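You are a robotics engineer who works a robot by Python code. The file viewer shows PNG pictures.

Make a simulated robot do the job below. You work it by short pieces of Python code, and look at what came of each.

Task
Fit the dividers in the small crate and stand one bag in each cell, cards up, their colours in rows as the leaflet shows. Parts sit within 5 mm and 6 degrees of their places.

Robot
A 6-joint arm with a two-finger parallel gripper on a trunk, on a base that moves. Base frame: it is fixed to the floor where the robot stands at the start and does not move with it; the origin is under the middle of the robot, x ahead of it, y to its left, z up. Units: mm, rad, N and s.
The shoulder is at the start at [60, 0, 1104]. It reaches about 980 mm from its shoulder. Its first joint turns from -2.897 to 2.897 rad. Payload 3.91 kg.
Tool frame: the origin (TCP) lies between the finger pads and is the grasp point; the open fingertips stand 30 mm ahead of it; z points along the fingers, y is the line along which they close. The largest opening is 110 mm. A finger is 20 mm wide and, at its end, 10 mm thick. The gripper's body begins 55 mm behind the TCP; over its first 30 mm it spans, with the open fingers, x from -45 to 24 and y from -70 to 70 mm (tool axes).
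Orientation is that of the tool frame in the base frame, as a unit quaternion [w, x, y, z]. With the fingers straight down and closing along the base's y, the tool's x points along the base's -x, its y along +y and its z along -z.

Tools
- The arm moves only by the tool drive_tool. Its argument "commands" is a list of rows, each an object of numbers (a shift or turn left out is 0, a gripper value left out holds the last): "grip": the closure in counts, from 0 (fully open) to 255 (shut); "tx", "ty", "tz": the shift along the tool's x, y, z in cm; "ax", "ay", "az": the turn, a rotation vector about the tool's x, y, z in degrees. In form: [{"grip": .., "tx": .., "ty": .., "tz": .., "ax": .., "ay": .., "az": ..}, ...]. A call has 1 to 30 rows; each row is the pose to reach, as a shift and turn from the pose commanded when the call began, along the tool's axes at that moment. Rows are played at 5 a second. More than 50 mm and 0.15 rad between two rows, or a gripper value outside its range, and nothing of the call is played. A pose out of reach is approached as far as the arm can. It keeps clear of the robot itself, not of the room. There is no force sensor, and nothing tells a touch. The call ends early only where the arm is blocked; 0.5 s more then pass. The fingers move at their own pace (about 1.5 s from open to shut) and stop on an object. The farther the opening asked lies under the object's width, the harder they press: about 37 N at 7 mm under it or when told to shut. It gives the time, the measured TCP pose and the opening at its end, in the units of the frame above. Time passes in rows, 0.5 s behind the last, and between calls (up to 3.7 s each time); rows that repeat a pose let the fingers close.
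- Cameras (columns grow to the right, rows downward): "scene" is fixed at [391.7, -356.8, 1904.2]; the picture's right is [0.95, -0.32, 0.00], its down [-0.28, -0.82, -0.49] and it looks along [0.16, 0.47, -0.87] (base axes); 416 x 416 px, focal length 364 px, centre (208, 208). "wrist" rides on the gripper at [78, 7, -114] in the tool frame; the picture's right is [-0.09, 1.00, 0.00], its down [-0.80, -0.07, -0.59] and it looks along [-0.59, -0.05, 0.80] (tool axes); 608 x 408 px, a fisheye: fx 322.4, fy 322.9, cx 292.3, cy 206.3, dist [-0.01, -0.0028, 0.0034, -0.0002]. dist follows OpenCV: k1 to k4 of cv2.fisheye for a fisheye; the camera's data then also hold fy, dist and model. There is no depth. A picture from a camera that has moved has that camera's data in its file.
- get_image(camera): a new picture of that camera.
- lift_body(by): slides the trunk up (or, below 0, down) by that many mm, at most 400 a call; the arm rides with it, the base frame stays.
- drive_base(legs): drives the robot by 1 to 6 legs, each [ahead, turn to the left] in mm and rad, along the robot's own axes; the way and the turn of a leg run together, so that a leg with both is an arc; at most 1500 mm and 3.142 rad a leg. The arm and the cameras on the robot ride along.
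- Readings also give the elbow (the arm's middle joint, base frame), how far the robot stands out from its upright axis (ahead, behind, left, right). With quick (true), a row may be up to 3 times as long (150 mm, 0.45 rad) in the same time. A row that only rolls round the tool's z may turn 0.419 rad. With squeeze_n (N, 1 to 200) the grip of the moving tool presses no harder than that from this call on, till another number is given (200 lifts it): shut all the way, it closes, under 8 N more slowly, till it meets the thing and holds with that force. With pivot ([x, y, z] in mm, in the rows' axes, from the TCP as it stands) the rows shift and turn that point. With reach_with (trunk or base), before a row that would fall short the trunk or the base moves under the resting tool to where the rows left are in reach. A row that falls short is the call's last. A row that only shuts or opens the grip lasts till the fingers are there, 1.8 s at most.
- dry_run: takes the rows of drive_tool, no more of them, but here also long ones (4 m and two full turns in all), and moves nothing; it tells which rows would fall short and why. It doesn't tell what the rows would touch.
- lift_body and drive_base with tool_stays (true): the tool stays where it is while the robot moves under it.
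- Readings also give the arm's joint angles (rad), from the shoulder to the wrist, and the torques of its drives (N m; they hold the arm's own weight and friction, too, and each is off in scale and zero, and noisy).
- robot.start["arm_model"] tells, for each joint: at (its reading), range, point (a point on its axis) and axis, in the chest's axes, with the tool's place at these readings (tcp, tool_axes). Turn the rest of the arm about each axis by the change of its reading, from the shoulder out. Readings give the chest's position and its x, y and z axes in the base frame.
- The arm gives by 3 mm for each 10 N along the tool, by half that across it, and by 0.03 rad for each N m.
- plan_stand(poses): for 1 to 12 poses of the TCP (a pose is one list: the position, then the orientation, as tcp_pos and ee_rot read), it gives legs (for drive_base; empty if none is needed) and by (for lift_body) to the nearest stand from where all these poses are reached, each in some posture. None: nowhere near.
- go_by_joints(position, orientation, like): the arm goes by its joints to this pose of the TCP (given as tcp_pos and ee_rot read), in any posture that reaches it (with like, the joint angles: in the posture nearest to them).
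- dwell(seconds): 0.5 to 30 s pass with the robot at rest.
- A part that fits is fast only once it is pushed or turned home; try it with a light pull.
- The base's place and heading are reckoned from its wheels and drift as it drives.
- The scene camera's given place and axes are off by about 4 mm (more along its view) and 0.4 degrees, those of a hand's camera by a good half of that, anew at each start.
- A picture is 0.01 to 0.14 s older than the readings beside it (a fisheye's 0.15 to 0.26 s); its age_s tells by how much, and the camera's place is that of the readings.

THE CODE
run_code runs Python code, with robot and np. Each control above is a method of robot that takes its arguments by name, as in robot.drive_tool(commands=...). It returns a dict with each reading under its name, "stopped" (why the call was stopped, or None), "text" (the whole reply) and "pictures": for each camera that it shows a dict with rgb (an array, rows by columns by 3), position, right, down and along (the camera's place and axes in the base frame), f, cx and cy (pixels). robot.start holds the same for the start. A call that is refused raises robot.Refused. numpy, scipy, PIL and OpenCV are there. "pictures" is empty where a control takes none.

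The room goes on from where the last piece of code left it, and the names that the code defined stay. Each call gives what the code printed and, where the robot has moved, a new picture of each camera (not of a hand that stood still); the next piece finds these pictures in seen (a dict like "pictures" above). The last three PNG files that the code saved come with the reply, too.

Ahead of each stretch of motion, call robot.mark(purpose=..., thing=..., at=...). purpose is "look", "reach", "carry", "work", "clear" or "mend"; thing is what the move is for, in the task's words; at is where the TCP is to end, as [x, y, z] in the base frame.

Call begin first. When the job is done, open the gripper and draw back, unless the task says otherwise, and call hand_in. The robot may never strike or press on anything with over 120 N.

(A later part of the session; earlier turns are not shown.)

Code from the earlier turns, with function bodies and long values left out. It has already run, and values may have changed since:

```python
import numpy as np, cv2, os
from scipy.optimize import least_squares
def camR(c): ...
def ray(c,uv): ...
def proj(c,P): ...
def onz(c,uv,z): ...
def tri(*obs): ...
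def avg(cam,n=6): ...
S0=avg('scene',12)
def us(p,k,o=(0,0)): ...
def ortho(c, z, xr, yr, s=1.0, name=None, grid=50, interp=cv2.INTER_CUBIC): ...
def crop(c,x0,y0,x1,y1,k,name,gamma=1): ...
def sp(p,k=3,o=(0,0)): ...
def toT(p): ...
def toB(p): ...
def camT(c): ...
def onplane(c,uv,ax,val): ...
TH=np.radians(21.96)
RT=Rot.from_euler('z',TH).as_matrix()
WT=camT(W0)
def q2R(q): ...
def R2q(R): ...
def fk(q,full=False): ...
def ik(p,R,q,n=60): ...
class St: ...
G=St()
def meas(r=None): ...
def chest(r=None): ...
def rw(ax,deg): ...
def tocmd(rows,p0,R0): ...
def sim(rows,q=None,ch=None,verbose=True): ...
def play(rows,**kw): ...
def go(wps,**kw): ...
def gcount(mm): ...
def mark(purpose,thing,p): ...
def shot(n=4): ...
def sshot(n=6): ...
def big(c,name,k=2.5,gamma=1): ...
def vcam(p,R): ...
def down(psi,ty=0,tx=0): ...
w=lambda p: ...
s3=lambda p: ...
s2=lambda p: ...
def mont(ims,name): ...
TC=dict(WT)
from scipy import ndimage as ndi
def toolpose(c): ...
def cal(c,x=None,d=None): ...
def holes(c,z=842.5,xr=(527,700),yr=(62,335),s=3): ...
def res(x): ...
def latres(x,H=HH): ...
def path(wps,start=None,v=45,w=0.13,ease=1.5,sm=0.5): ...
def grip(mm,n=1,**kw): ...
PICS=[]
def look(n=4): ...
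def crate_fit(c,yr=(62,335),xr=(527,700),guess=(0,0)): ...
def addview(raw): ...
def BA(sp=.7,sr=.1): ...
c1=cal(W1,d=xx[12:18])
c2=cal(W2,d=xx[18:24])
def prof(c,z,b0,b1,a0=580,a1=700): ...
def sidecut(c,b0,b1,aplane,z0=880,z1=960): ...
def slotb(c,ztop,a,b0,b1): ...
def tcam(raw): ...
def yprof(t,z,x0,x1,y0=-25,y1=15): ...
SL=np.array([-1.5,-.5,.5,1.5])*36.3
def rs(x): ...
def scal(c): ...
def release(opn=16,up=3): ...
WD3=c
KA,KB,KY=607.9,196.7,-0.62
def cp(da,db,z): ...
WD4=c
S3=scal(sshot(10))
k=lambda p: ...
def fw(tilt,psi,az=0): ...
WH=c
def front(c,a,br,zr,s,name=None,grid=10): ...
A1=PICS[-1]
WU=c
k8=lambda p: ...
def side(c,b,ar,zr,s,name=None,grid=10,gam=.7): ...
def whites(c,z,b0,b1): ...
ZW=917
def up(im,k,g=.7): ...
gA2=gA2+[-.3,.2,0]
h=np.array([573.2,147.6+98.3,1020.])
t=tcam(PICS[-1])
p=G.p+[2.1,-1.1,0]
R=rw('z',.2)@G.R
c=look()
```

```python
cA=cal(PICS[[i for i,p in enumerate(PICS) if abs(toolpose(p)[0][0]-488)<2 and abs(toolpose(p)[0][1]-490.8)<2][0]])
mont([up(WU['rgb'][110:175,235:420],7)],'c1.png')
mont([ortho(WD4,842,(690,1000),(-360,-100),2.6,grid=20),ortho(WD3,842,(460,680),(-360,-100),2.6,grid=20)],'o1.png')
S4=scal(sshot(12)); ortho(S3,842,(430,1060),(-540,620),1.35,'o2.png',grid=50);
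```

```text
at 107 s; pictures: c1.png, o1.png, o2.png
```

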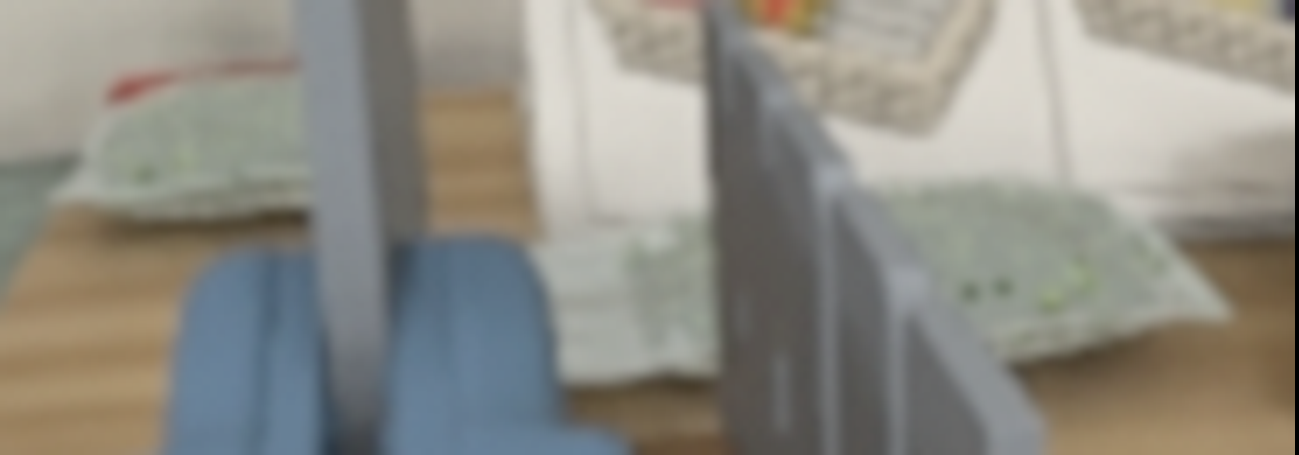

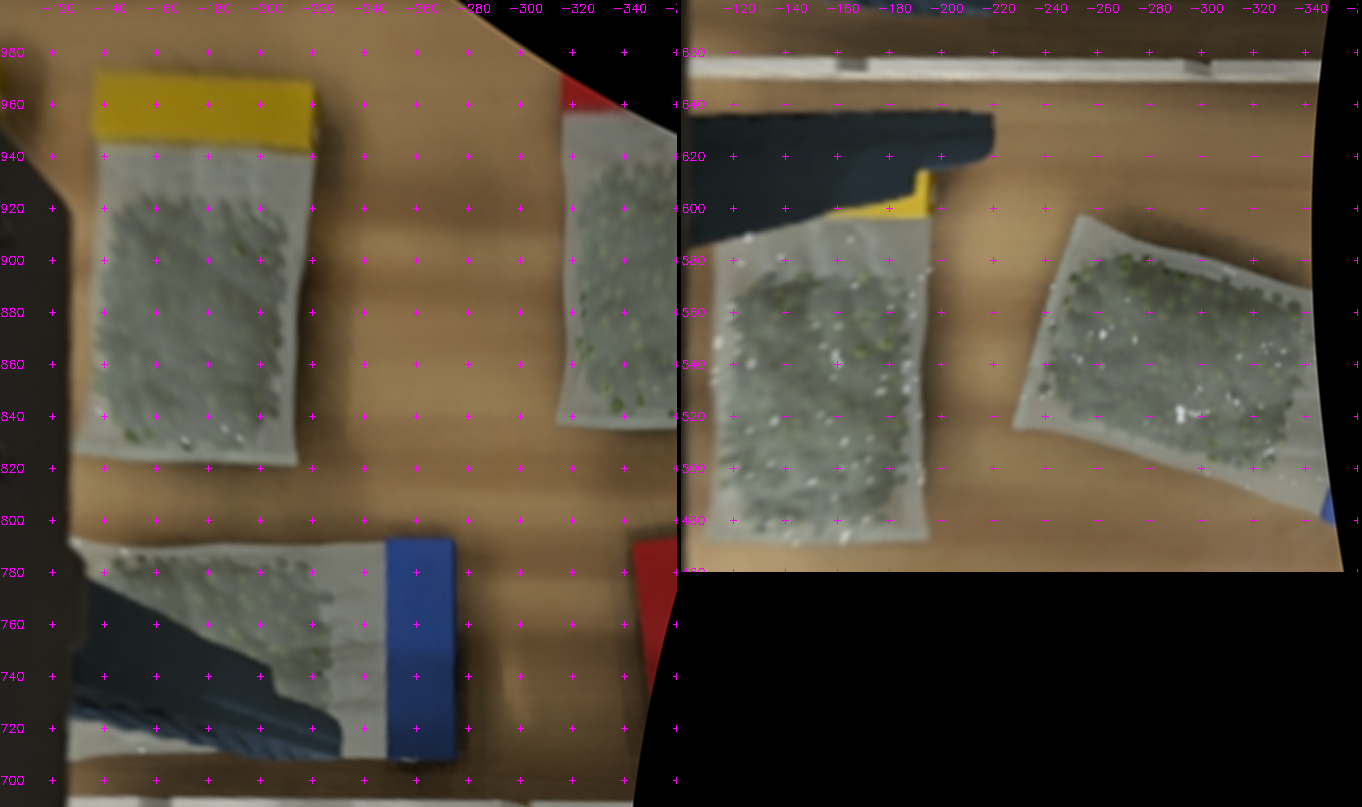

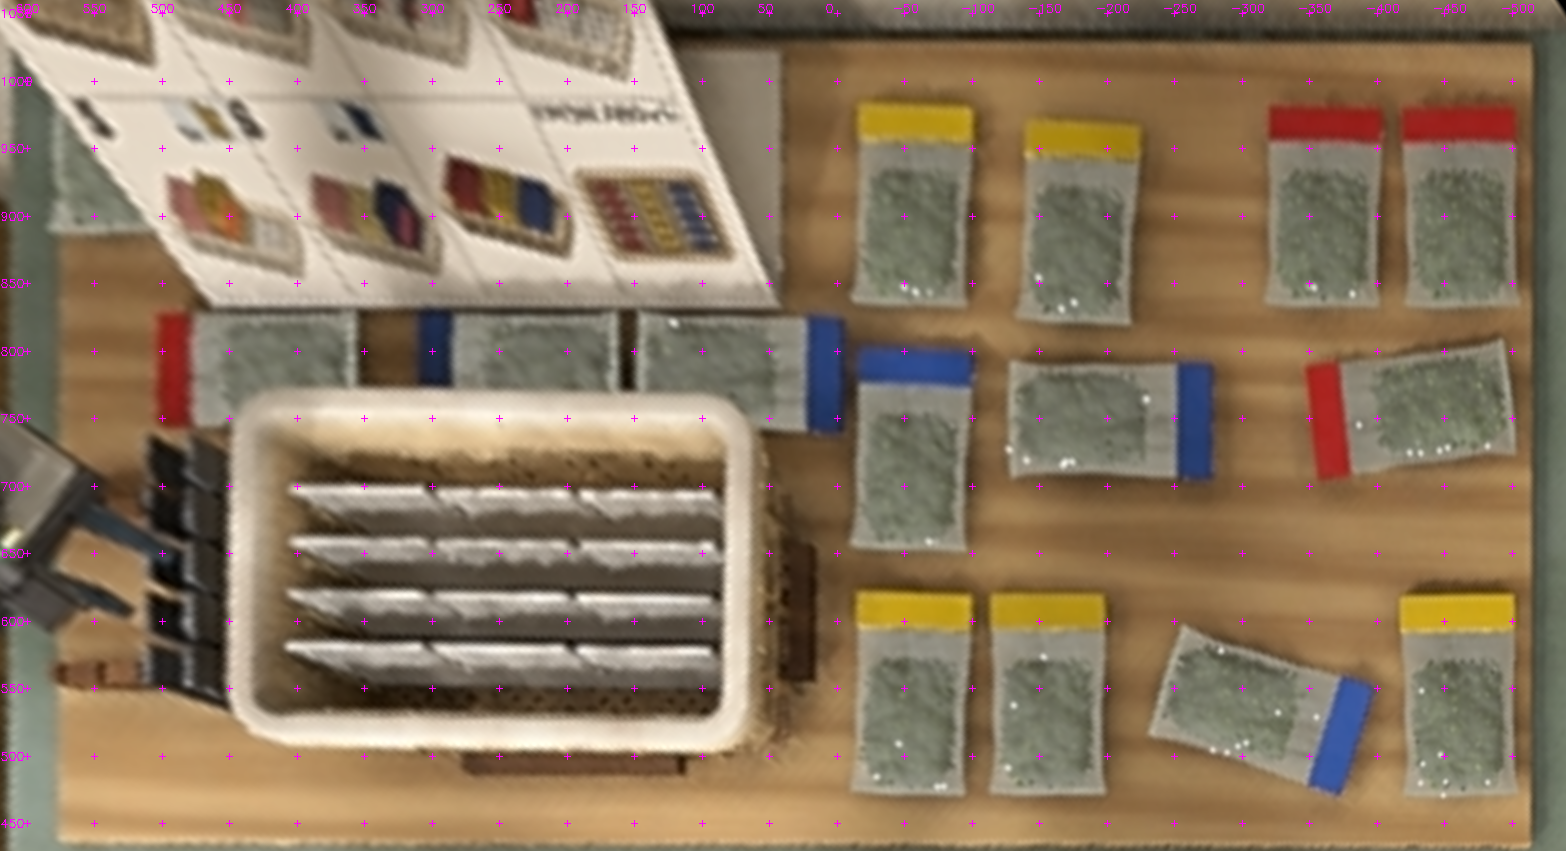

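```python
crop(cA,500,350,608,408,10,'c1.png',.7)
c0=cal(WT); k9=lambda p:us(p,9,(270,40))
for a in [(725,258),(240,482)]:
    print('black',tri((c0,k9(a)),(cA,w((1470,1000)))))
print('ray',onz(cA,[w((1470,1000)),w((1462,962)),w((1375,1015))],0),onz(cA,[w((1470,1000))],400))
# cabinet side: its edge against the wall, its front edge
print('cab/wall',onplane(S3,[sp((465,40)),sp((487,215))],0,1040),onplane(cA,[w((303,10)),w((385,450))],0,1040),onplane(WH,[w((1192,240)),w((1160,560))],0,1040))
print('shelf under',onplane(WH,[w((958,541)),w((700,555))],0,1040),onplane(cal(A1),[(385,190),(240,195)],0,1040))
print('shelf front',onplane(WH,[w((10,712)),w((180,728)),w((180,714))],0,800))
print('leaflet top',tri((cal(A1),us((112,215),6)*np.array([-1,-1])+np.array([344,184])),(WH,w((790,460)))) )
print('low table corners',onz(S3,[sp((315,643)),sp((0,228))],363),onz(c2,[w((1188,455)),w((885,452))],363))
# robot outline in the first scene picture
for z in (900,945): print('chest',z,(onz(S0,[sp((262,835)),sp((298,1020)),sp((230,1095))],z)))
for z in (100,150,200): print('base',z,(onz(S0,[sp((300,945)),sp((405,920)),sp((465,1130)),sp((300,1215))],z)))
```

```text
black (array([ 555.83, -239.39,  216.2 ]), array([3., 3.]))
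black (array([ 616.25, -458.67,   -7.76]), array([2.18, 2.18]))
ray [[ 616.44 -451.63    0.  ]
 [ 679.95 -476.15    0.  ]
 [ 664.52 -281.65    0.  ]] [[510.04 -60.34 400.  ]]
cab/wall [[1040.    815.5   960.74]
 [1040.    821.37  650.9 ]] [[1040.    851.52 1146.57]
 [1040.    847.2   716.61]] [[1040.    850.2   920.35]
 [1040.    854.51 1267.53]]
shelf under [[1040.    614.08 1220.75]
 [1040.    355.41 1213.42]] [[1040.    601.75 1218.52]
 [1040.    277.57 1204.26]]
shelf front [[ 800.   -429.12 1229.29]
 [ 800.   -130.81 1229.76]
 [ 800.   -120.26 1212.43]]
leaflet top (array([ 943.16,  455.76, 1082.55]), array([10.19, 10.19]))
low table corners [[ 401.98  494.49  363.  ]
 [ 445.75 1748.73  363.  ]] [[-102.04  523.83  363.  ]
 [ 298.41  490.25  363.  ]]
chest 900 [[ 173.09   76.5   900.  ]
 [ 175.26 -101.78  900.  ]
 [ 109.59 -143.74  900.  ]]
chest 945 [[ 182.88   57.08  945.  ]
 [ 184.96 -113.21  945.  ]
 [ 122.23 -153.29  945.  ]]
base 100 [[  26.92  216.21  100.  ]
 [ 198.01  201.2   100.  ]
 [ 212.29 -136.07  100.  ]
 [ -43.16 -168.47  100.  ]]
base 150 [[  37.02  200.33  150.  ]
 [ 203.38  185.73  150.  ]
 [ 217.26 -142.19  150.  ]
 [ -31.11 -173.69  150.  ]]
base 200 [[  47.13  184.45  200.  ]
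 [ 208.75  170.27  200.  ]
 [ 222.23 -148.31  200.  ]
 [ -19.06 -178.91  200.  ]]
at 107 s; pictures: c1.png
```

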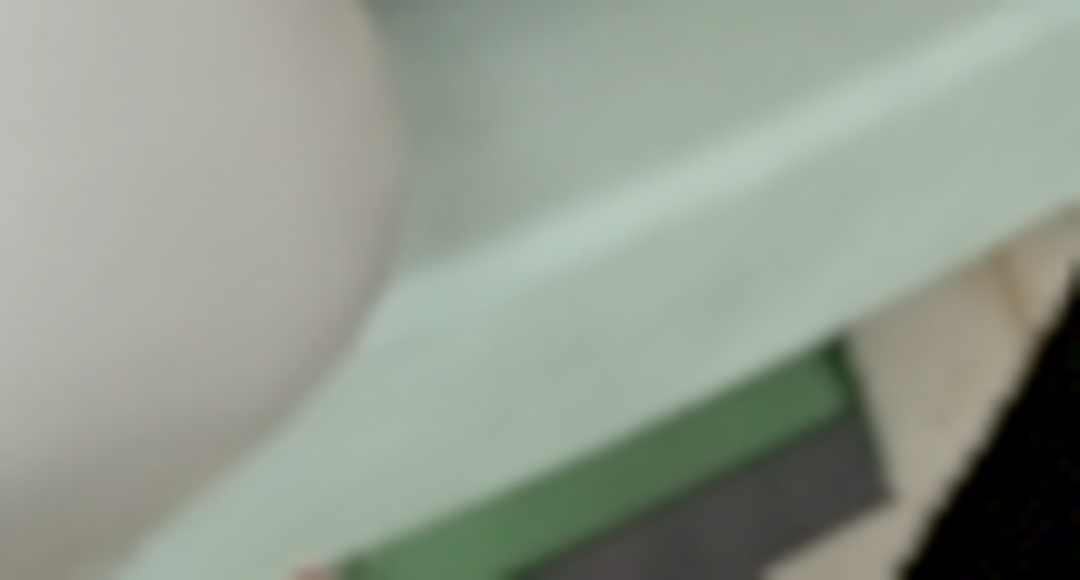

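```python
RT0=RT.copy(); OFF=np.zeros(3)
def toT(p): return np.array(p,float)@RT+OFF
def toB(p): return (np.array(p,float)-OFF)@RT.T
def camT(c):
    c=dict(c); c['position']=toT(c['position'])
    for k in('right','down','along'): c[k]=np.array(c[k],float)@RT
    return c
def sshot(n=6):
    c=avg('scene',n)
    for k in('position','right','down','along'): c[k]=np.array(c[k],float)@RT0
    return scal(c)
mark('clear','cross divider 1',G.p+[0,0,110]); release(up=3)
go([dict(p=G.p+[0,0,45],v=25),dict(p=[600,245,1040],g=gcount(60))])
REF=look(6)
x,y,h=G.r['robot x, y, heading']; print(toT([x,y,0]))
def simlegs(legs,s):
    a,b,h=s; out=[]
    for d,t in legs:
        for k in range(20):
            h+=t/40; a+=d/20*np.cos(h); b+=d/20*np.sin(h); h+=t/40; out.append((a,b,h))
    return np.array(out)
s0=(*toT([x,y,0])[:2],h-TH)
o=least_squares(lambda v:simlegs([[30,v[0]],[v[1],v[2]]],s0)[-1]-[200,130,0],[1.5,250,-1.1]); legs=[[30,o.x[0]],[o.x[1],o.x[2]]]; print(legs)
tr=simlegs(legs,s0); print('chest a max',max((tr[:,0]+185*np.cos(tr[:,2])+150*np.abs(np.sin(tr[:,2])))),'base b max',max(tr[:,1]+260*np.abs(np.sin(tr[:,2]))+263*np.cos(tr[:,2])))
mark('reach','red bag 1',G.p)
r=robot.drive_base(legs=[[float(a),float(b)] for a,b in legs],tool_stays=True); G.r=r; print(r['text'])
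c=look(6)
mont([ortho(REF,918,(500,740),(0,400),2,grid=20),ortho(c,918,(500,740),(0,400),2,grid=20)],'o1.png')
```

```text
t 108.0 tcp [574.02 245.13 925.7 ] err [-1.28  0.33 -1.3 ] [-0.22  0.05 -0.05] open 15.9 stop None
t 109.4 tcp [ 598.06  244.6  1040.9 ] err [-1.94 -0.4   0.9 ] [-0.05 -0.22 -0.16] open 60.1 stop None
rest [ 599.72  244.56 1041.66] vs cmd [-0.28 -0.44  1.66] [ 0.11 -0.2  -0.14]
[2.01 0.7  0.  ]
[[30, np.float64(1.5826546346117194)], [np.float64(223.0573993665515), np.float64(-1.2003803308737635)]]
chest a max 385.0000000000001 base b max 462.80653926521893
time: 132.4
tcp_pos: [464.1, 451.2, 1039.0]
ee_rot: [-0.001, -0.184, 0.983, 0.001]
opening: 60.1
joint angles: [-0.374, 0.129, 0.0, 2.283, 0.002, 0.73, 0.38]
joint torques: [-0.31, -12.15, -1.73, -5.46, -0.08, 0.17, -0.04]
elbow: [260.9, 261.9, 1495.6]
trunk travel left (down, up): [-529.0, 81.0]
robot x, y, heading: [140.6, 180.9, 0.375]
stands out: [456.0, 260.0, 263.0, 263.0]
chest position: [141.3, 179.7, 1102.9]
chest axes: [[0.9296, 0.3686, 0.0], [-0.3686, 0.9296, 0.0], [0.0, 0.0, 1.0]]
rest [ 599.46  243.85 1040.12] vs cmd [-0.54 -1.15  0.12] [ 0.13 -0.03 -0.03]
at 132 s; pictures: scene, wrist, o1.png
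```

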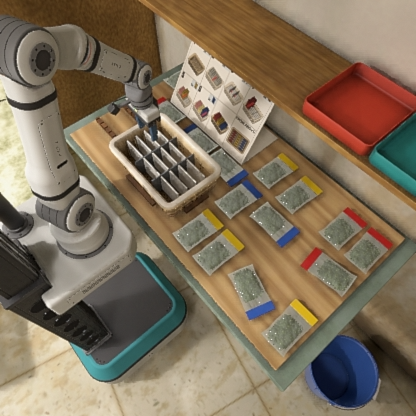

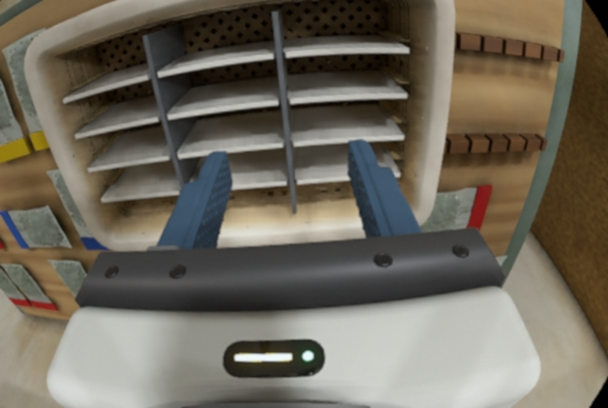

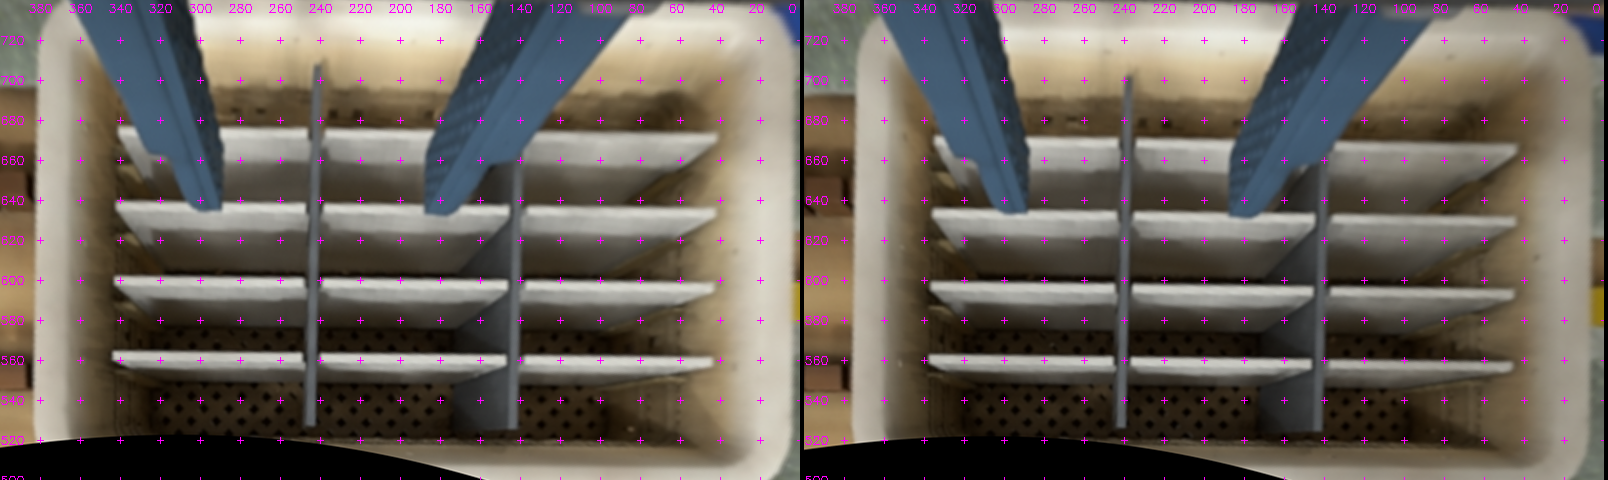

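```python
def gridfit(c,g=(609,195.5,-0.7,918),span=8,rows=range(4),cols=range(3)):
    im=ndi.gaussian_filter(c['rgb'].astype(np.float32).mean(2),0.6)
    seg={0:(-140,-60),1:(-40,40),2:(60,140)}
    def smp(P):
        uv=proj(c,P); return ndi.map_coordinates(im,[uv[...,1],uv[...,0]],order=1,mode='nearest')
    sg=np.sign(g[0]-c['position'][0]+1e-6)
    def W(x,da,db): 
        R=rw('z',x[2]); return np.c_[da,db,0*da]@R.T+[x[0],x[1],x[3]]
    bb=np.concatenate([np.arange(*seg[k],4.) for k in cols]); A_,B_=np.meshgrid(SL[list(rows)]*36.2/36.3,bb); A_=A_.ravel(); B_=B_.ravel()
    A2,B2=np.meshgrid(SL[list(rows)]*36.2/36.3,[-49.15,49.15]); A2=A2.ravel(); B2=B2.ravel()
    def sc(x):
        s=np.sign(x[0]+A_-c['position'][0])
        e=np.clip(smp(W(x,A_+s*1,B_))-smp(W(x,A_+s*3,B_)),-20,60).mean()
        n=sum(np.clip(smp(W(x,A2,B2+k*5.6))-smp(W(x,A2,B2+k*3)),-20,70).mean() for k in(1,-1))
        en=sum(np.clip(smp(W(x,A2,0*B2+k*144.5))-smp(W(x,A2,0*B2+k*147)),-20,60).mean() for k in(1,-1))
        return -(e+.3*n+.3*en)
    from scipy.optimize import minimize
    cand=sorted(((sc([g[0]+i,g[1]+j,g[2],g[3]+k]),i,j,k) for i in np.arange(-span,span+.1,1.5) for j in np.arange(-span,span+.1,2) for k in(-3,0,3)))[:3]
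    o=min((minimize(sc,[g[0]+i,g[1]+j,g[2],g[3]+k],method='Nelder-Mead',options=dict(initial_simplex=np.r_[[np.zeros(4)],np.diag([1,1,.3,2])]+[g[0]+i,g[1]+j,g[2],g[3]+k])) for _,i,j,k in cand),key=lambda o:o.fun)
    print('grid',o.x,round(o.fun,1)); return o.x
c=look(6); x=gridfit(c); gridfit(REF,(610,195,-.7,922)); gridfit(cal(PICS[-4]))
def reframe(x,ref=(609,195.5,-0.7)):
    # make the crate seen at x read as ref
    global RT,OFF
    D=rw('z',ref[2]-x[2]); t=np.r_[ref[:2],0]-D@np.r_[x[:2],0]
    RT=RT@D.T; OFF=D@OFF+t; G.p=D@G.p+t; G.R=D@G.R
reframe(x); KA,KB,KY=609,195.5,-0.7
print(chest()[0],chest()[1].round(3))
FILLED=[]
def boxpts(x,y,z,n=(2,5,3)): return np.array(np.meshgrid(np.linspace(*x,n[0]),np.linspace(*y,n[1]),np.linspace(*z,n[2]))).reshape(3,-1).T
HAND=np.r_[boxpts((-24,24),(-70,70),(-115,-55),(3,9,3)),boxpts((-45,-24),(-40,40),(-105,-55),(2,5,3)),np.array([[x_,y_,z_] for x_,z_ in[(64,-122),(91,-103),(110,-129),(84,-149)] for y_ in(-10,7,24)])]
def dbox(P,lo,hi): 
    d=np.maximum(np.array(lo)-P,P-np.array(hi)); return np.linalg.norm(np.maximum(d,0),axis=1)+np.minimum(d.max(1),0)
def obst(P):
    o={'shelf':dbox(P,(797,-700,1208),(1050,620,1400)),'wall':1038-P[:,0],'table':dbox(P,(420,-560,780),(1040,636,830)),'crate':dbox(P,(488,19,830),(730,373,930)),'cab':815-P[:,1]}
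    Q=(P-[833,0,830])@rw('y',23.7); o['leaf']=dbox(Q,(0,45,0),(5,468,285))
    if FILLED: o['cards']=np.min([dbox(P,cp(da,db,930)-[4,43,0],cp(da,db,990)+[4,43,0]) for da,db in FILLED],0)
    return o
def check(rows,q=None,ch=None,verbose=True):
    Qs,bad=sim(rows,q,ch,verbose=False); cp_,cR=ch or chest(); best={}
    for i,((p,R,g),q) in enumerate(zip(rows,Qs)):
        _,_,pts,_=fk(q,True); pts=pts@cR.T+cp_
        el,wr=pts[2],pts[4]
        parts={'hand':(HAND@R.T+p,0),'wrist':(np.array([wr,p-R[:,2]*150]),55),'fore':(np.linspace(el,wr,8),55),'upper':(np.linspace(pts[1],el,8),65)}
        for k,(P,r) in parts.items():
            for o,d in obst(P).items():
                m=d.min()-r
                if m<best.get((k,o),(1e9,))[0]: best[(k,o)]=(m,i)
    if verbose:
        print('n',len(rows),'q end',Qs[-1],'q4',Qs[:,3].min().round(2),Qs[:,3].max().round(2),'q6',Qs[:,5].min().round(2),Qs[:,5].max().round(2),'q7',Qs[:,6].min().round(2),Qs[:,6].max().round(2),'bad',bad)
        print('  close:',{k[0]+'-'+k[1]:(round(v[0]),v[1]) for k,v in best.items() if v[0]<25})
    return Qs,bad,best
def gpose(card,psi,phi,zc=832):
    R=down(psi,phi); f=np.radians(abs(phi))
    zt=zc+30*np.cos(f)+10*np.sin(f)
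    # point of the tool axis at the card's height goes to the card
    s=(zt-842.5)/np.cos(f)
    return np.r_[np.array(card[:2])-R[:2,2]*s,zt],R,s
p,R,s=gpose((785.5,491.5),270,35); print(p,s)
wps=[dict(p=[700,450,1000],R=down(235,15),g=gcount(100)),dict(p=p+[0,10,70],R=R),dict(p=p+[0,5,40],v=20)]
rows=path(wps); check(rows+path([dict(p=p)],start=rows[-1]));
```

```text
rest [ 599.46  243.85 1040.12] vs cmd [-0.54 -1.15  0.12] [ 0.13 -0.03 -0.03]
grid [613.6  190.26  -0.81 917.61] -121.8
grid [614.91 193.81  -0.9  923.73] -121.4
grid [613.29 194.41  -1.01 918.68] -59.5
[ 193.79  118.28 1102.9 ] [[ 1.  0.  0.]
 [-0.  1.  0.]
 [ 0.  0.  1.]]
[785.5  505.37 862.31] 24.183942200101914
n 18 q end [-0.76  1.28  0.    0.81 -0.43  1.5  -0.68] q4 0.8 2.24 q6 0.75 1.59 q7 -0.71 0.35 bad []
  close: {'wrist-shelf': (3, 9), 'fore-shelf': (3, 9)}
at 132 s; pictures: none, as the robot has not moved
```

```python
wps=[dict(p=[650,400,1005],R=down(215,8),g=gcount(100)),dict(p=[715,490,945],R=down(250,25)),dict(p=p+[-5,5,50],R=R),dict(p=p+[0,3,40],v=6)]
rows=path(wps); Qs,bad,best=check(rows+path([dict(p=p)],start=rows[-1]))
assert not bad and min(v[0] for v in best.values())>12
mark('reach','red bag 1',p)
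play(rows)
c=look(6); big(c,'w.png'); ortho(c,842.5,(700,900),(380,560),5,'o1.png',grid=10);
```

```text
n 19 q end [-0.76  1.28  0.    0.81 -0.43  1.5  -0.68] q4 0.81 2.24 q6 0.75 1.55 q7 -0.7 0.35 bad []
  close: {}
t 136.3 tcp [784.07 508.84 904.1 ] err [-1.43  0.47  1.79] [-0.02  0.11  0.17] open 99.8 stop None
rest [785.77 507.45 904.92] vs cmd [ 0.27 -0.92  2.61] [-0.01  0.05  0.17]
at 136 s; pictures: scene, wrist, w.png, o1.png
```

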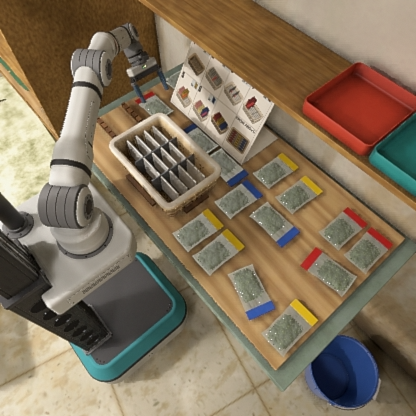

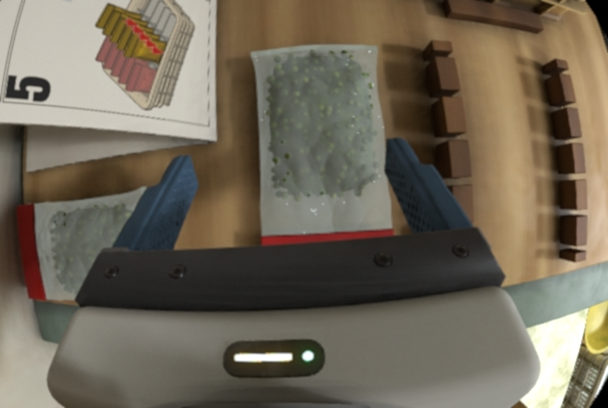

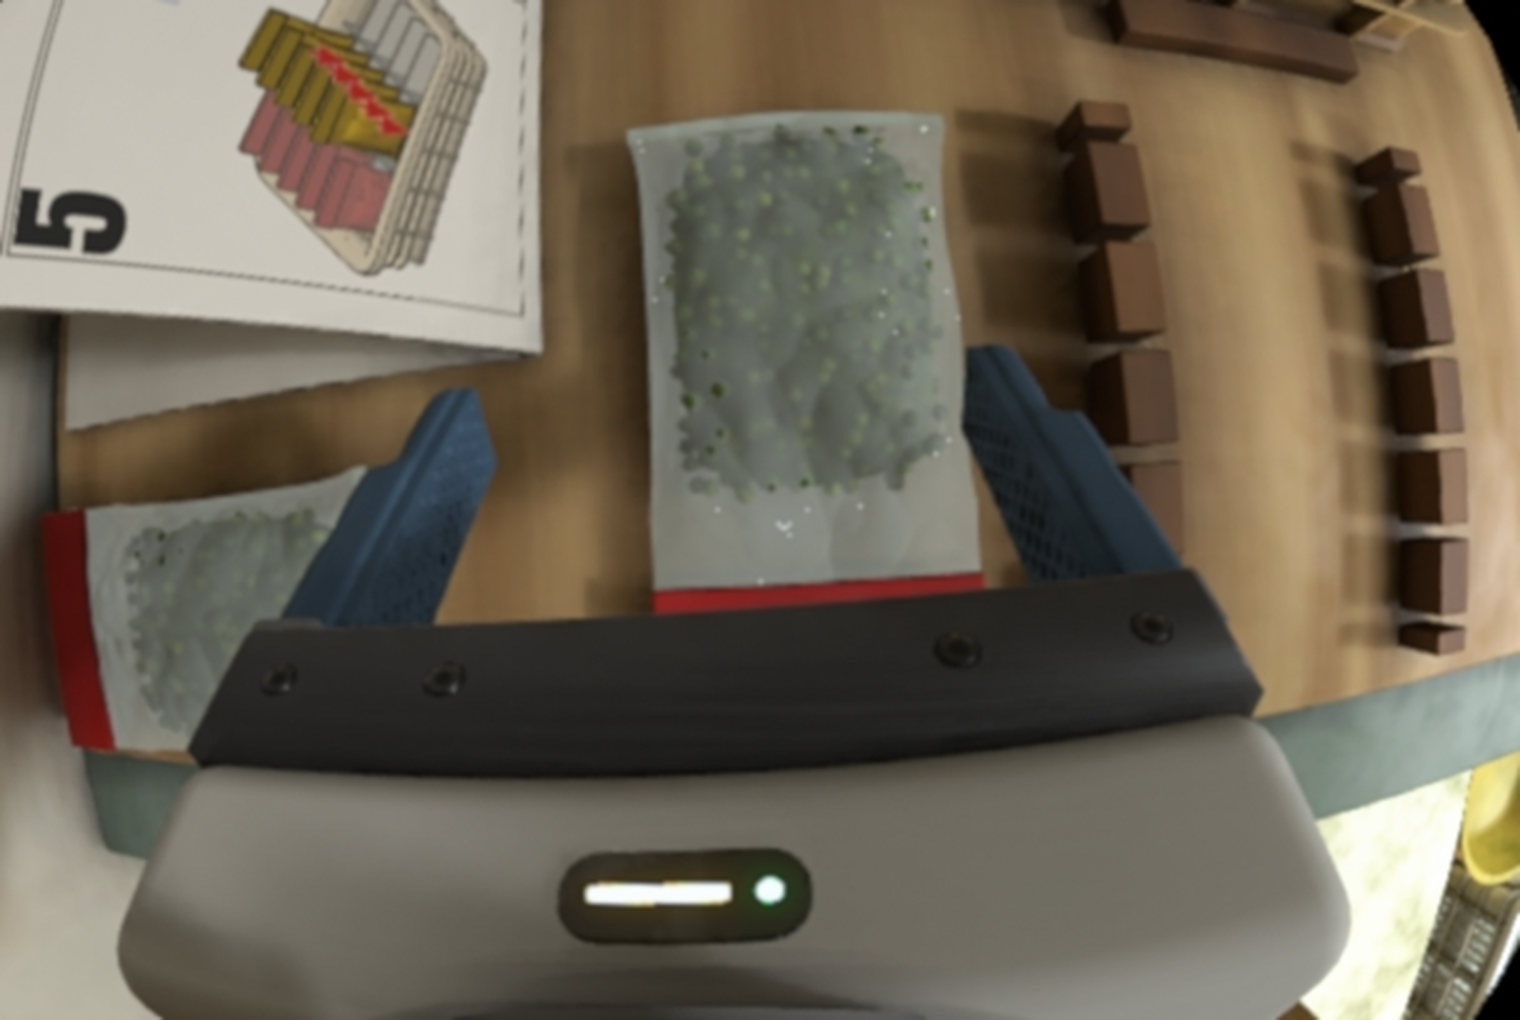

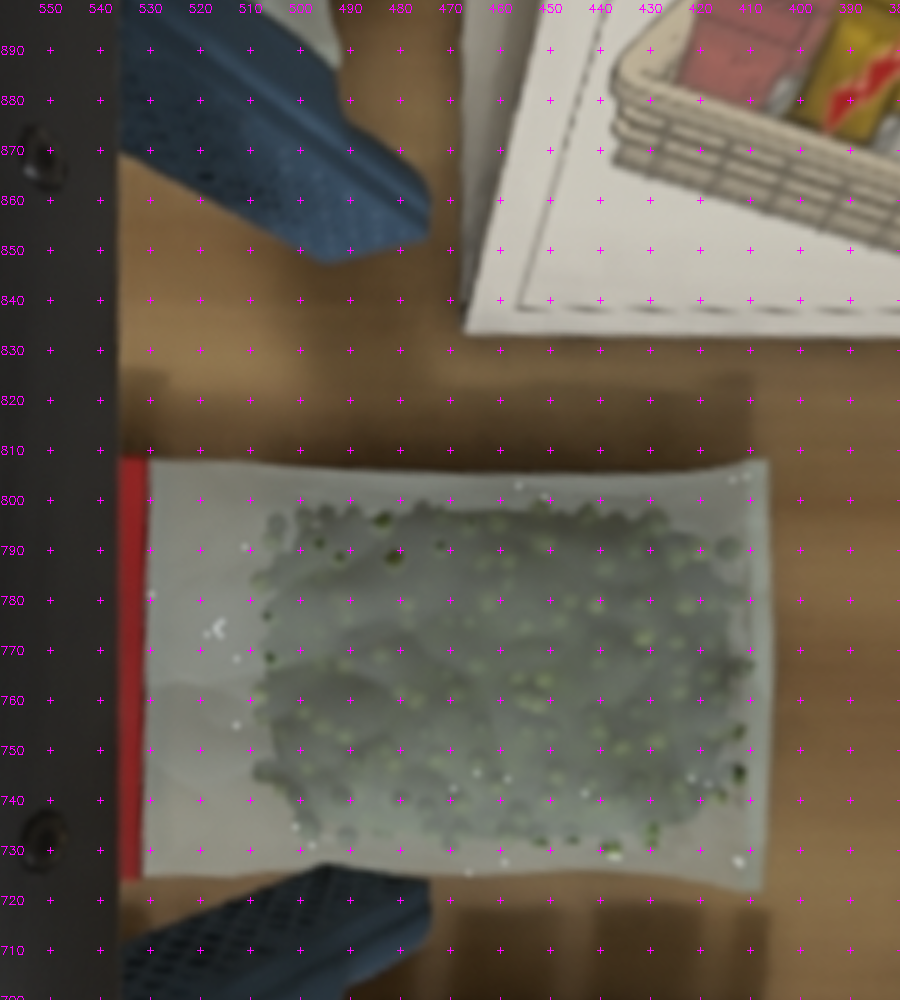

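```python
WR1=c
Sn=sshot(8)
ims=[ortho(cal(k),842.5,(680,900),(330,600),1.8,grid=50) for k in (PICS[-7],PICS[-5],PICS[-4],PICS[-3])]
mont(ims,'o1.png')
mont([ortho(S3,842.5,(680,1000),(100,640),1.4,grid=50),ortho(Sn,842.5,(680,1000),(100,640),1.4,grid=50)],'o2.png')
for i,(p_,R_,g_) in enumerate(rows):
    tips=np.array([[x_,y_,30] for x_ in(-10,10) for y_ in(-55,55)])@R_.T+p_
    print(i,p_.round(),tips[:,2].min().round())
print(G.r['text'])
```

```text
0 [ 600.  264. 1037.] 1006.0
1 [ 611.  292. 1030.] 999.0
2 [ 621.  321. 1023.] 992.0
3 [ 632.  350. 1017.] 985.0
4 [ 642.  379. 1010.] 979.0
5 [ 653.  404. 1002.] 971.0
6 [665. 420. 991.] 959.0
7 [677. 437. 981.] 948.0
8 [688. 453. 970.] 937.0
9 [700. 469. 959.] 926.0
10 [712. 485. 948.] 916.0
11 [730. 495. 938.] 906.0
12 [750. 501. 927.] 896.0
13 [771. 507. 917.] 886.0
14 [782. 510. 910.] 879.0
15 [784. 509. 905.] 874.0
16 [786. 508. 902.] 872.0
time: 136.3
tcp_pos: [543.8, 761.9, 904.1]
ee_rot: [0.169, 0.791, -0.533, 0.249]
opening: 99.8
joint angles: [-0.768, 1.211, 0.0, 0.841, -0.428, 1.543, -0.698]
joint torques: [-0.12, -30.66, -1.31, -6.83, -0.61, 0.48, 0.05]
elbow: [357.4, 555.7, 1209.9]
joints allow a turn about the tool's z of: [3.665, -2.269]
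trunk travel left (down, up): [-529.0, 81.0]
robot x, y, heading: [140.6, 180.9, 0.375]
stands out: [653.0, 260.0, 577.0, 263.0]
chest position: [141.4, 179.9, 1102.9]
chest axes: [[0.9296, 0.3685, -0.0002], [-0.3685, 0.9296, -0.0001], [0.0002, 0.0001, 1.0]]
at 136 s; pictures: o1.png, o2.png
```

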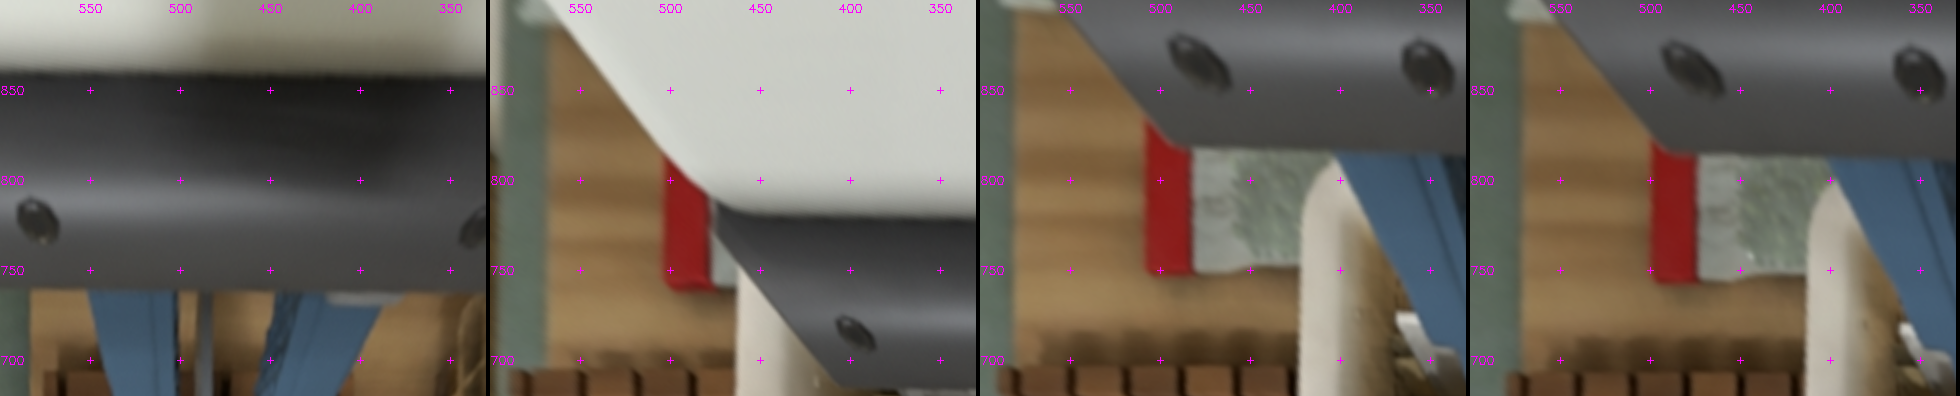

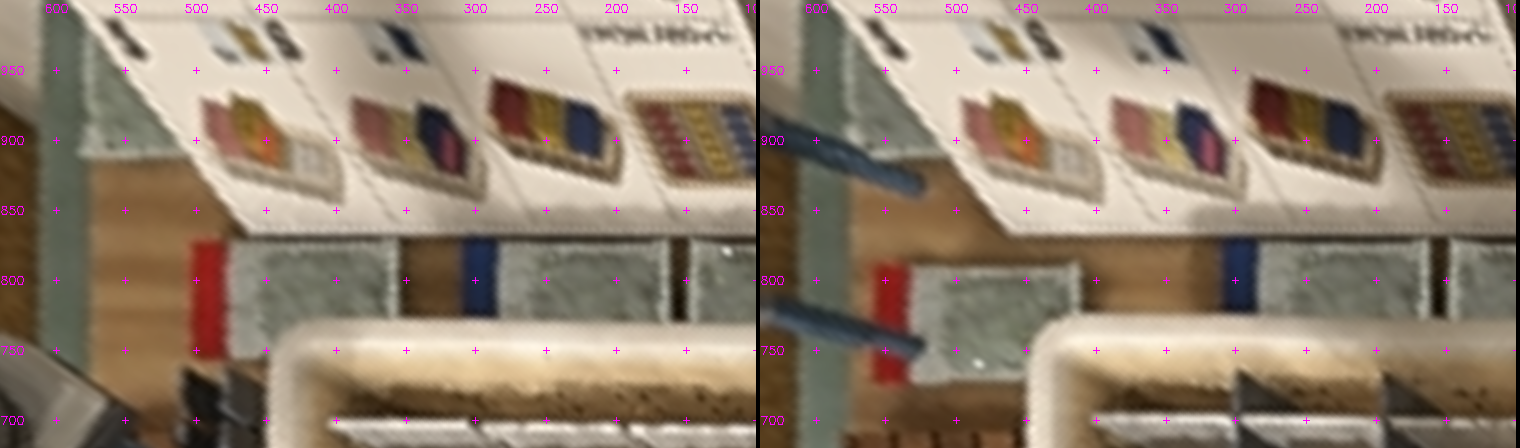

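```python
p,R,s=gpose((766.2,544.3),270.5,28); print(p,s)
wps=[dict(p=p+[0,0,28],R=R,g=gcount(97),v=25),dict(p=p,v=12)]
rows=path(wps); Qs,bad,best=check(rows)
mark('reach','red bag 1',p)
play(rows)
c=look(4); g0=c
grip(0,squeeze_n=3)
c=look(4); g1=c
mont([g0['rgb'],g1['rgb']],'m.png')
```

```text
[766.1  555.3  863.18] 23.425108784379965
n 6 q end [-0.81  1.28  0.    0.78 -0.34  1.46 -0.67] q4 0.78 0.82 q6 1.46 1.54 q7 -0.7 -0.67 bad []
  close: {}
t 137.9 tcp [764.76 555.8  863.7 ] err [-1.34  0.5   0.52] [0.13 0.   0.01] open 96.6 stop None
rest [766.28 555.89 864.33] vs cmd [0.18 0.59 1.15] [ 0.16  0.17 -0.04]
t 140.2 tcp [764.8  555.35 863.5 ] err [-1.3   0.06  0.32] [ 0.04 -0.06  0.02] open 84.3 stop None
rest [766.44 555.22 863.79] vs cmd [ 0.33 -0.08  0.61] [ 0.01  0.2  -0.12]
at 140 s; pictures: scene, wrist, m.png
```

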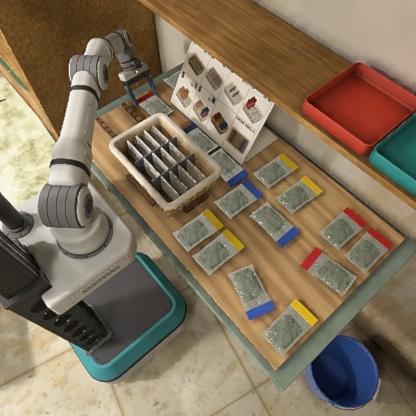

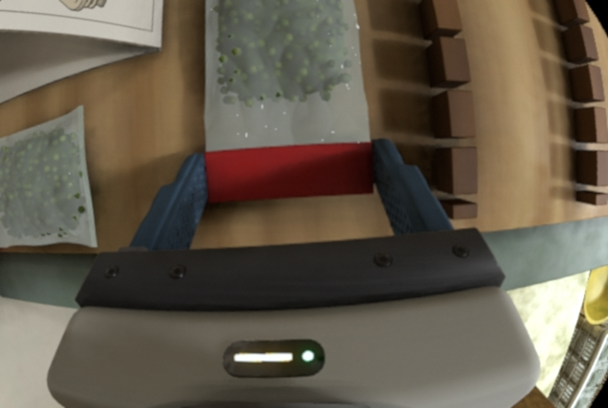

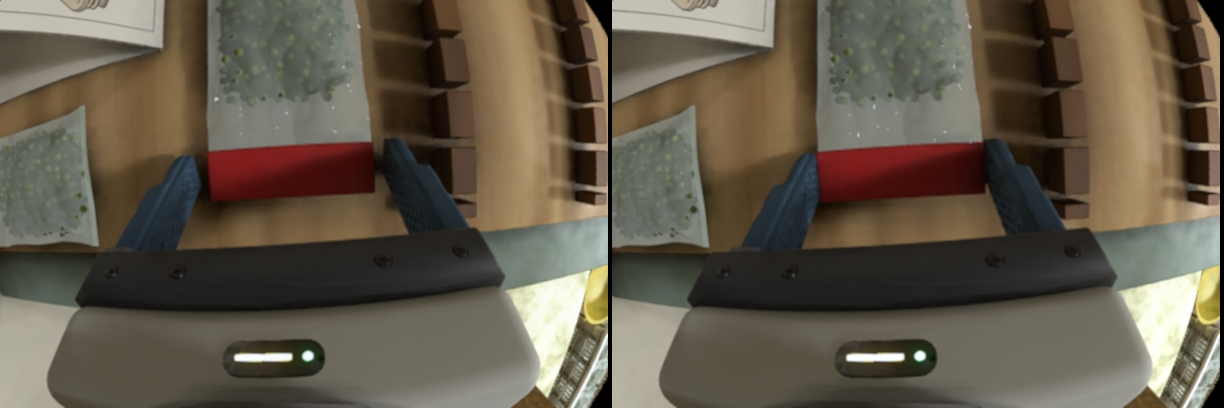

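```python
P0=G.p.copy()
mark('carry','red bag 1',cp(72.4,98.3,995))
go([dict(p=P0+[0,-4,35],v=18),dict(p=P0+[-3,-20,72],v=18)])
c=look(4); big(c,'w.png',2); S=sshot(); crop(S,110,60,190,140,10,'c3.png',.8)
```

```text
t 141.9 tcp [761.37 535.5  935.4 ] err [-1.74  0.21  0.22] [ 0.07  0.09 -0.02] open 84.3 stop None
rest [762.99 535.13 936.11] vs cmd [-0.11 -0.17  0.93] [ 0.1   0.25 -0.06]
at 142 s; pictures: scene, wrist, w.png, c3.png
```

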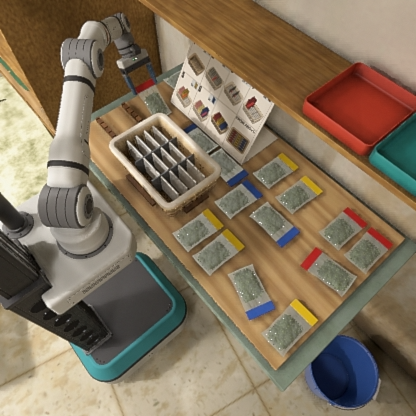

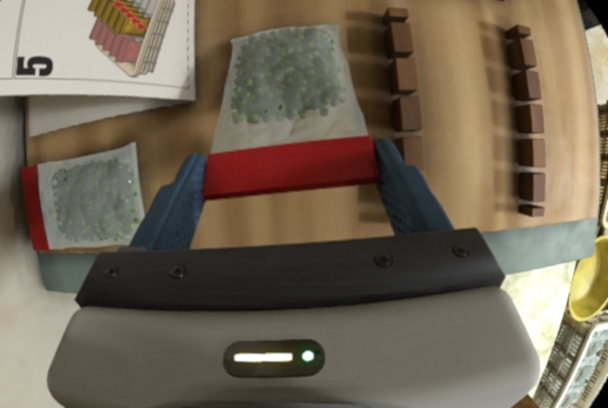

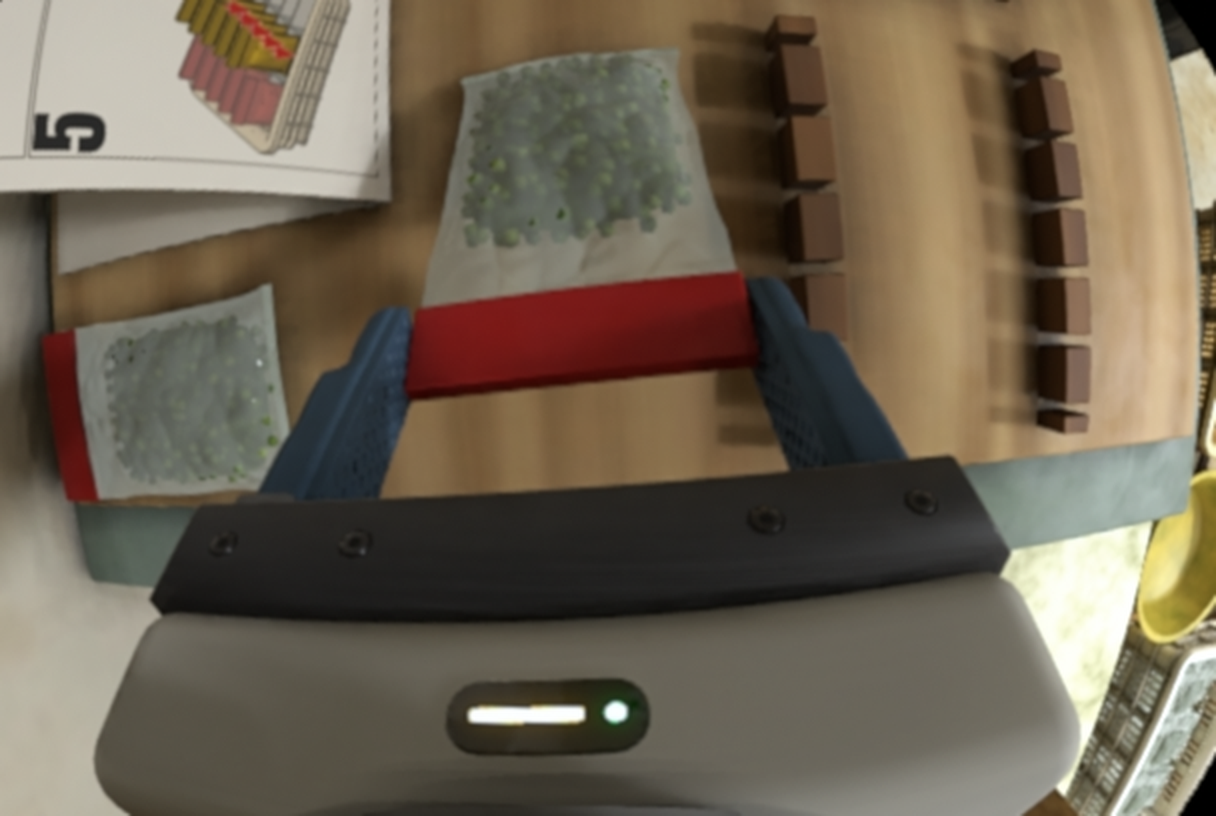

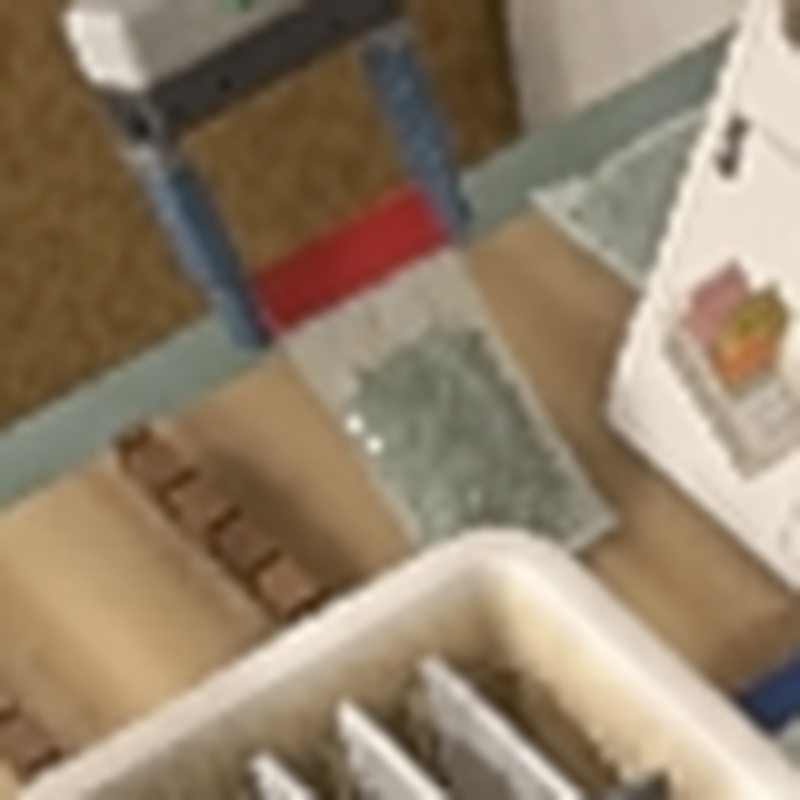

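```python
t=cal(TC)
def sidepts(L,Rr,k=2,hw=42.2):
    a=onplane(t,[us(p,k) for p in L],1,-hw); b=onplane(t,[us(p,k) for p in Rr],1,hw); return a,b
a,b=sidepts([(405,393),(412,309),(462,77)],[(755,358),(740,270),(678,48)]); print(a,b)
for q in (a,b): print(np.degrees(np.arctan2(*(q[1]-q[0])[[0,2]])),np.degrees(np.arctan2(*(q[2]-q[1])[[0,2]])),np.linalg.norm(q[1]-q[0]),np.linalg.norm(q[2]-q[1]))
a,b=sidepts([(207,201),(205,152)],[(373,192),(371,142)],1); print(a,b)
mont([up(g1['rgb'][100:215,185:400],4,.8),up(c['rgb'][100:215,185:400],4,.8)],'m.png')
```

```text
[[ -3.65 -42.2   11.24]
 [  8.6  -42.2   31.83]
 [ 54.35 -42.2  152.09]] [[ -3.06  42.2   13.74]
 [ 11.2   42.2   33.17]
 [ 59.51  42.2  133.85]]
30.769714010153045 20.824313043550355 23.957977474607386 128.67096642826246
36.280213655706575 25.633284574355418 24.093527318777255 111.67669275998551
[[ -9.64 -42.2   15.66]
 [ 10.08 -42.2   31.51]] [[-15.2   42.2   20.48]
 [  8.65  42.2   29.93]]
at 142 s; pictures: m.png
```

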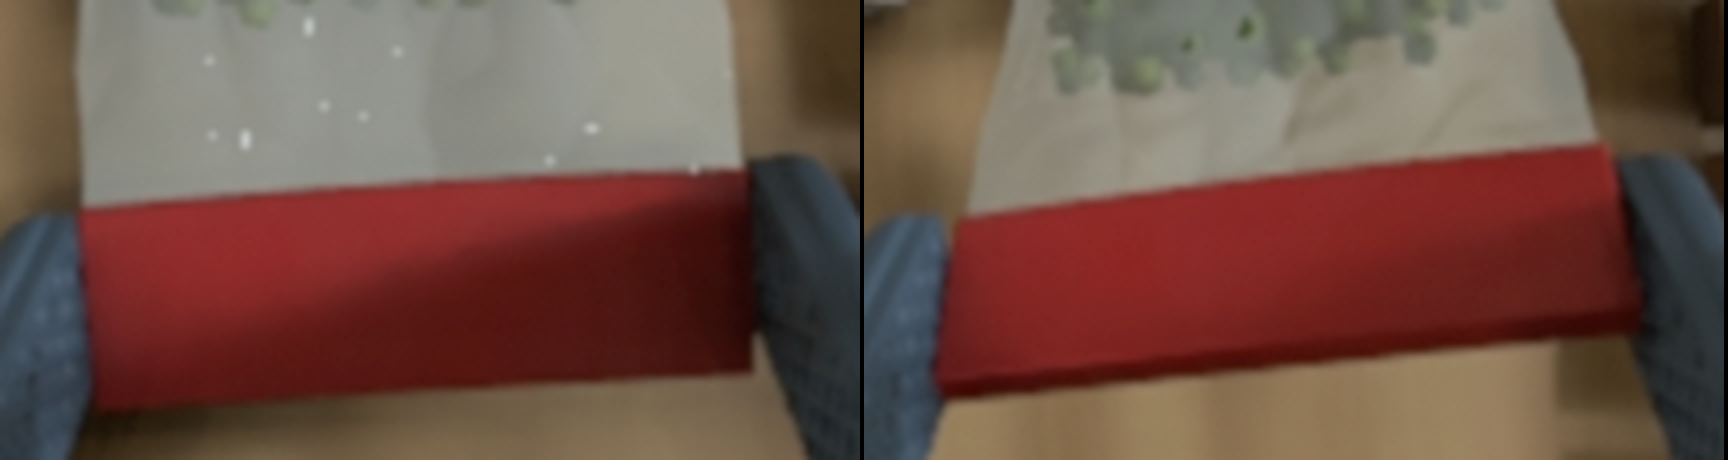

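```python
# bag frame: origin mid card, z toward the foot, y across
CW=42.3; LB=135.
def bagR(rel,tw=0,yw=0): return rw('y',rel)@rw('x',yw)@rw('z',tw)
G.bag=(np.array([3.,0,22.5]),bagR(24,-1.8,0))
BP=np.array([[x_,y_,z_] for z_,xs in[(135,(0,)),(110,(-11,11)),(70,(-13,13)),(35,(-6,6))] for x_ in xs for y_ in(-42,0,42)])
def checkbag(rows):
    best={}
    for i,(p,R,g) in enumerate(rows):
        P=(BP@G.bag[1].T+G.bag[0])@R.T+p
        for o,d in obst(P).items():
            if d.min()<best.get(o,(1e9,))[0]: best[o]=(d.min(),i)
    print('  bag close:',{k:(round(v[0]),v[1]) for k,v in best.items() if v[0]<15}); return best
def placepose(da,db,zfoot):
    Rb=down(180+KY); R=Rb@G.bag[1].T
    return cp(da,db,zfoot+LB)-R@G.bag[0],R
ROW=np.array([-2,-1,0,1,2])*36.2; COL={'r':99.3,'y':0,'b':-99.3}
h,Rh=placepose(ROW[4],COL['r'],938); print(h)
wps=[dict(p=[722,525,1010],R=down(262,12),v=35),dict(p=[690,455,1095],R=down(222,-10)),dict(p=h+[0,0,10],R=Rh),dict(p=h,v=6)]
rows=path(wps); check(rows); checkbag(rows)
grip(0,squeeze_n=12)
play(rows)
c=look(4); big(c,'w.png',2); S=sshot(); crop(S,100,50,220,190,7,'c3.png',.8)
```

```text
[ 676.2   294.19 1094.77]
n 18 q end [-0.49  0.11  0.    2.18 -0.42  0.53  0.86] q4 1.01 2.18 q6 0.53 1.42 q7 -0.67 0.86 bad []
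  close: {'wrist-shelf': (9, 1), 'fore-shelf': (9, 1)}
  bag close: {'table': (11, 0), 'crate': (8, 17)}
t 142.3 tcp [761.53 535.65 935.1 ] err [-1.57  0.36 -0.08] [ 0.08  0.07 -0.11] open 84.3 stop None
t 146.2 tcp [ 675.23  293.58 1095.1 ] err [-0.97 -0.61  0.33] [ 0.1  -0.03  0.1 ] open 84.2 stop None
rest [ 676.22  292.09 1096.29] vs cmd [ 0.01 -2.1   1.52] [0.02 0.1  0.18]
at 146 s; pictures: scene, wrist, w.png, c3.png
```

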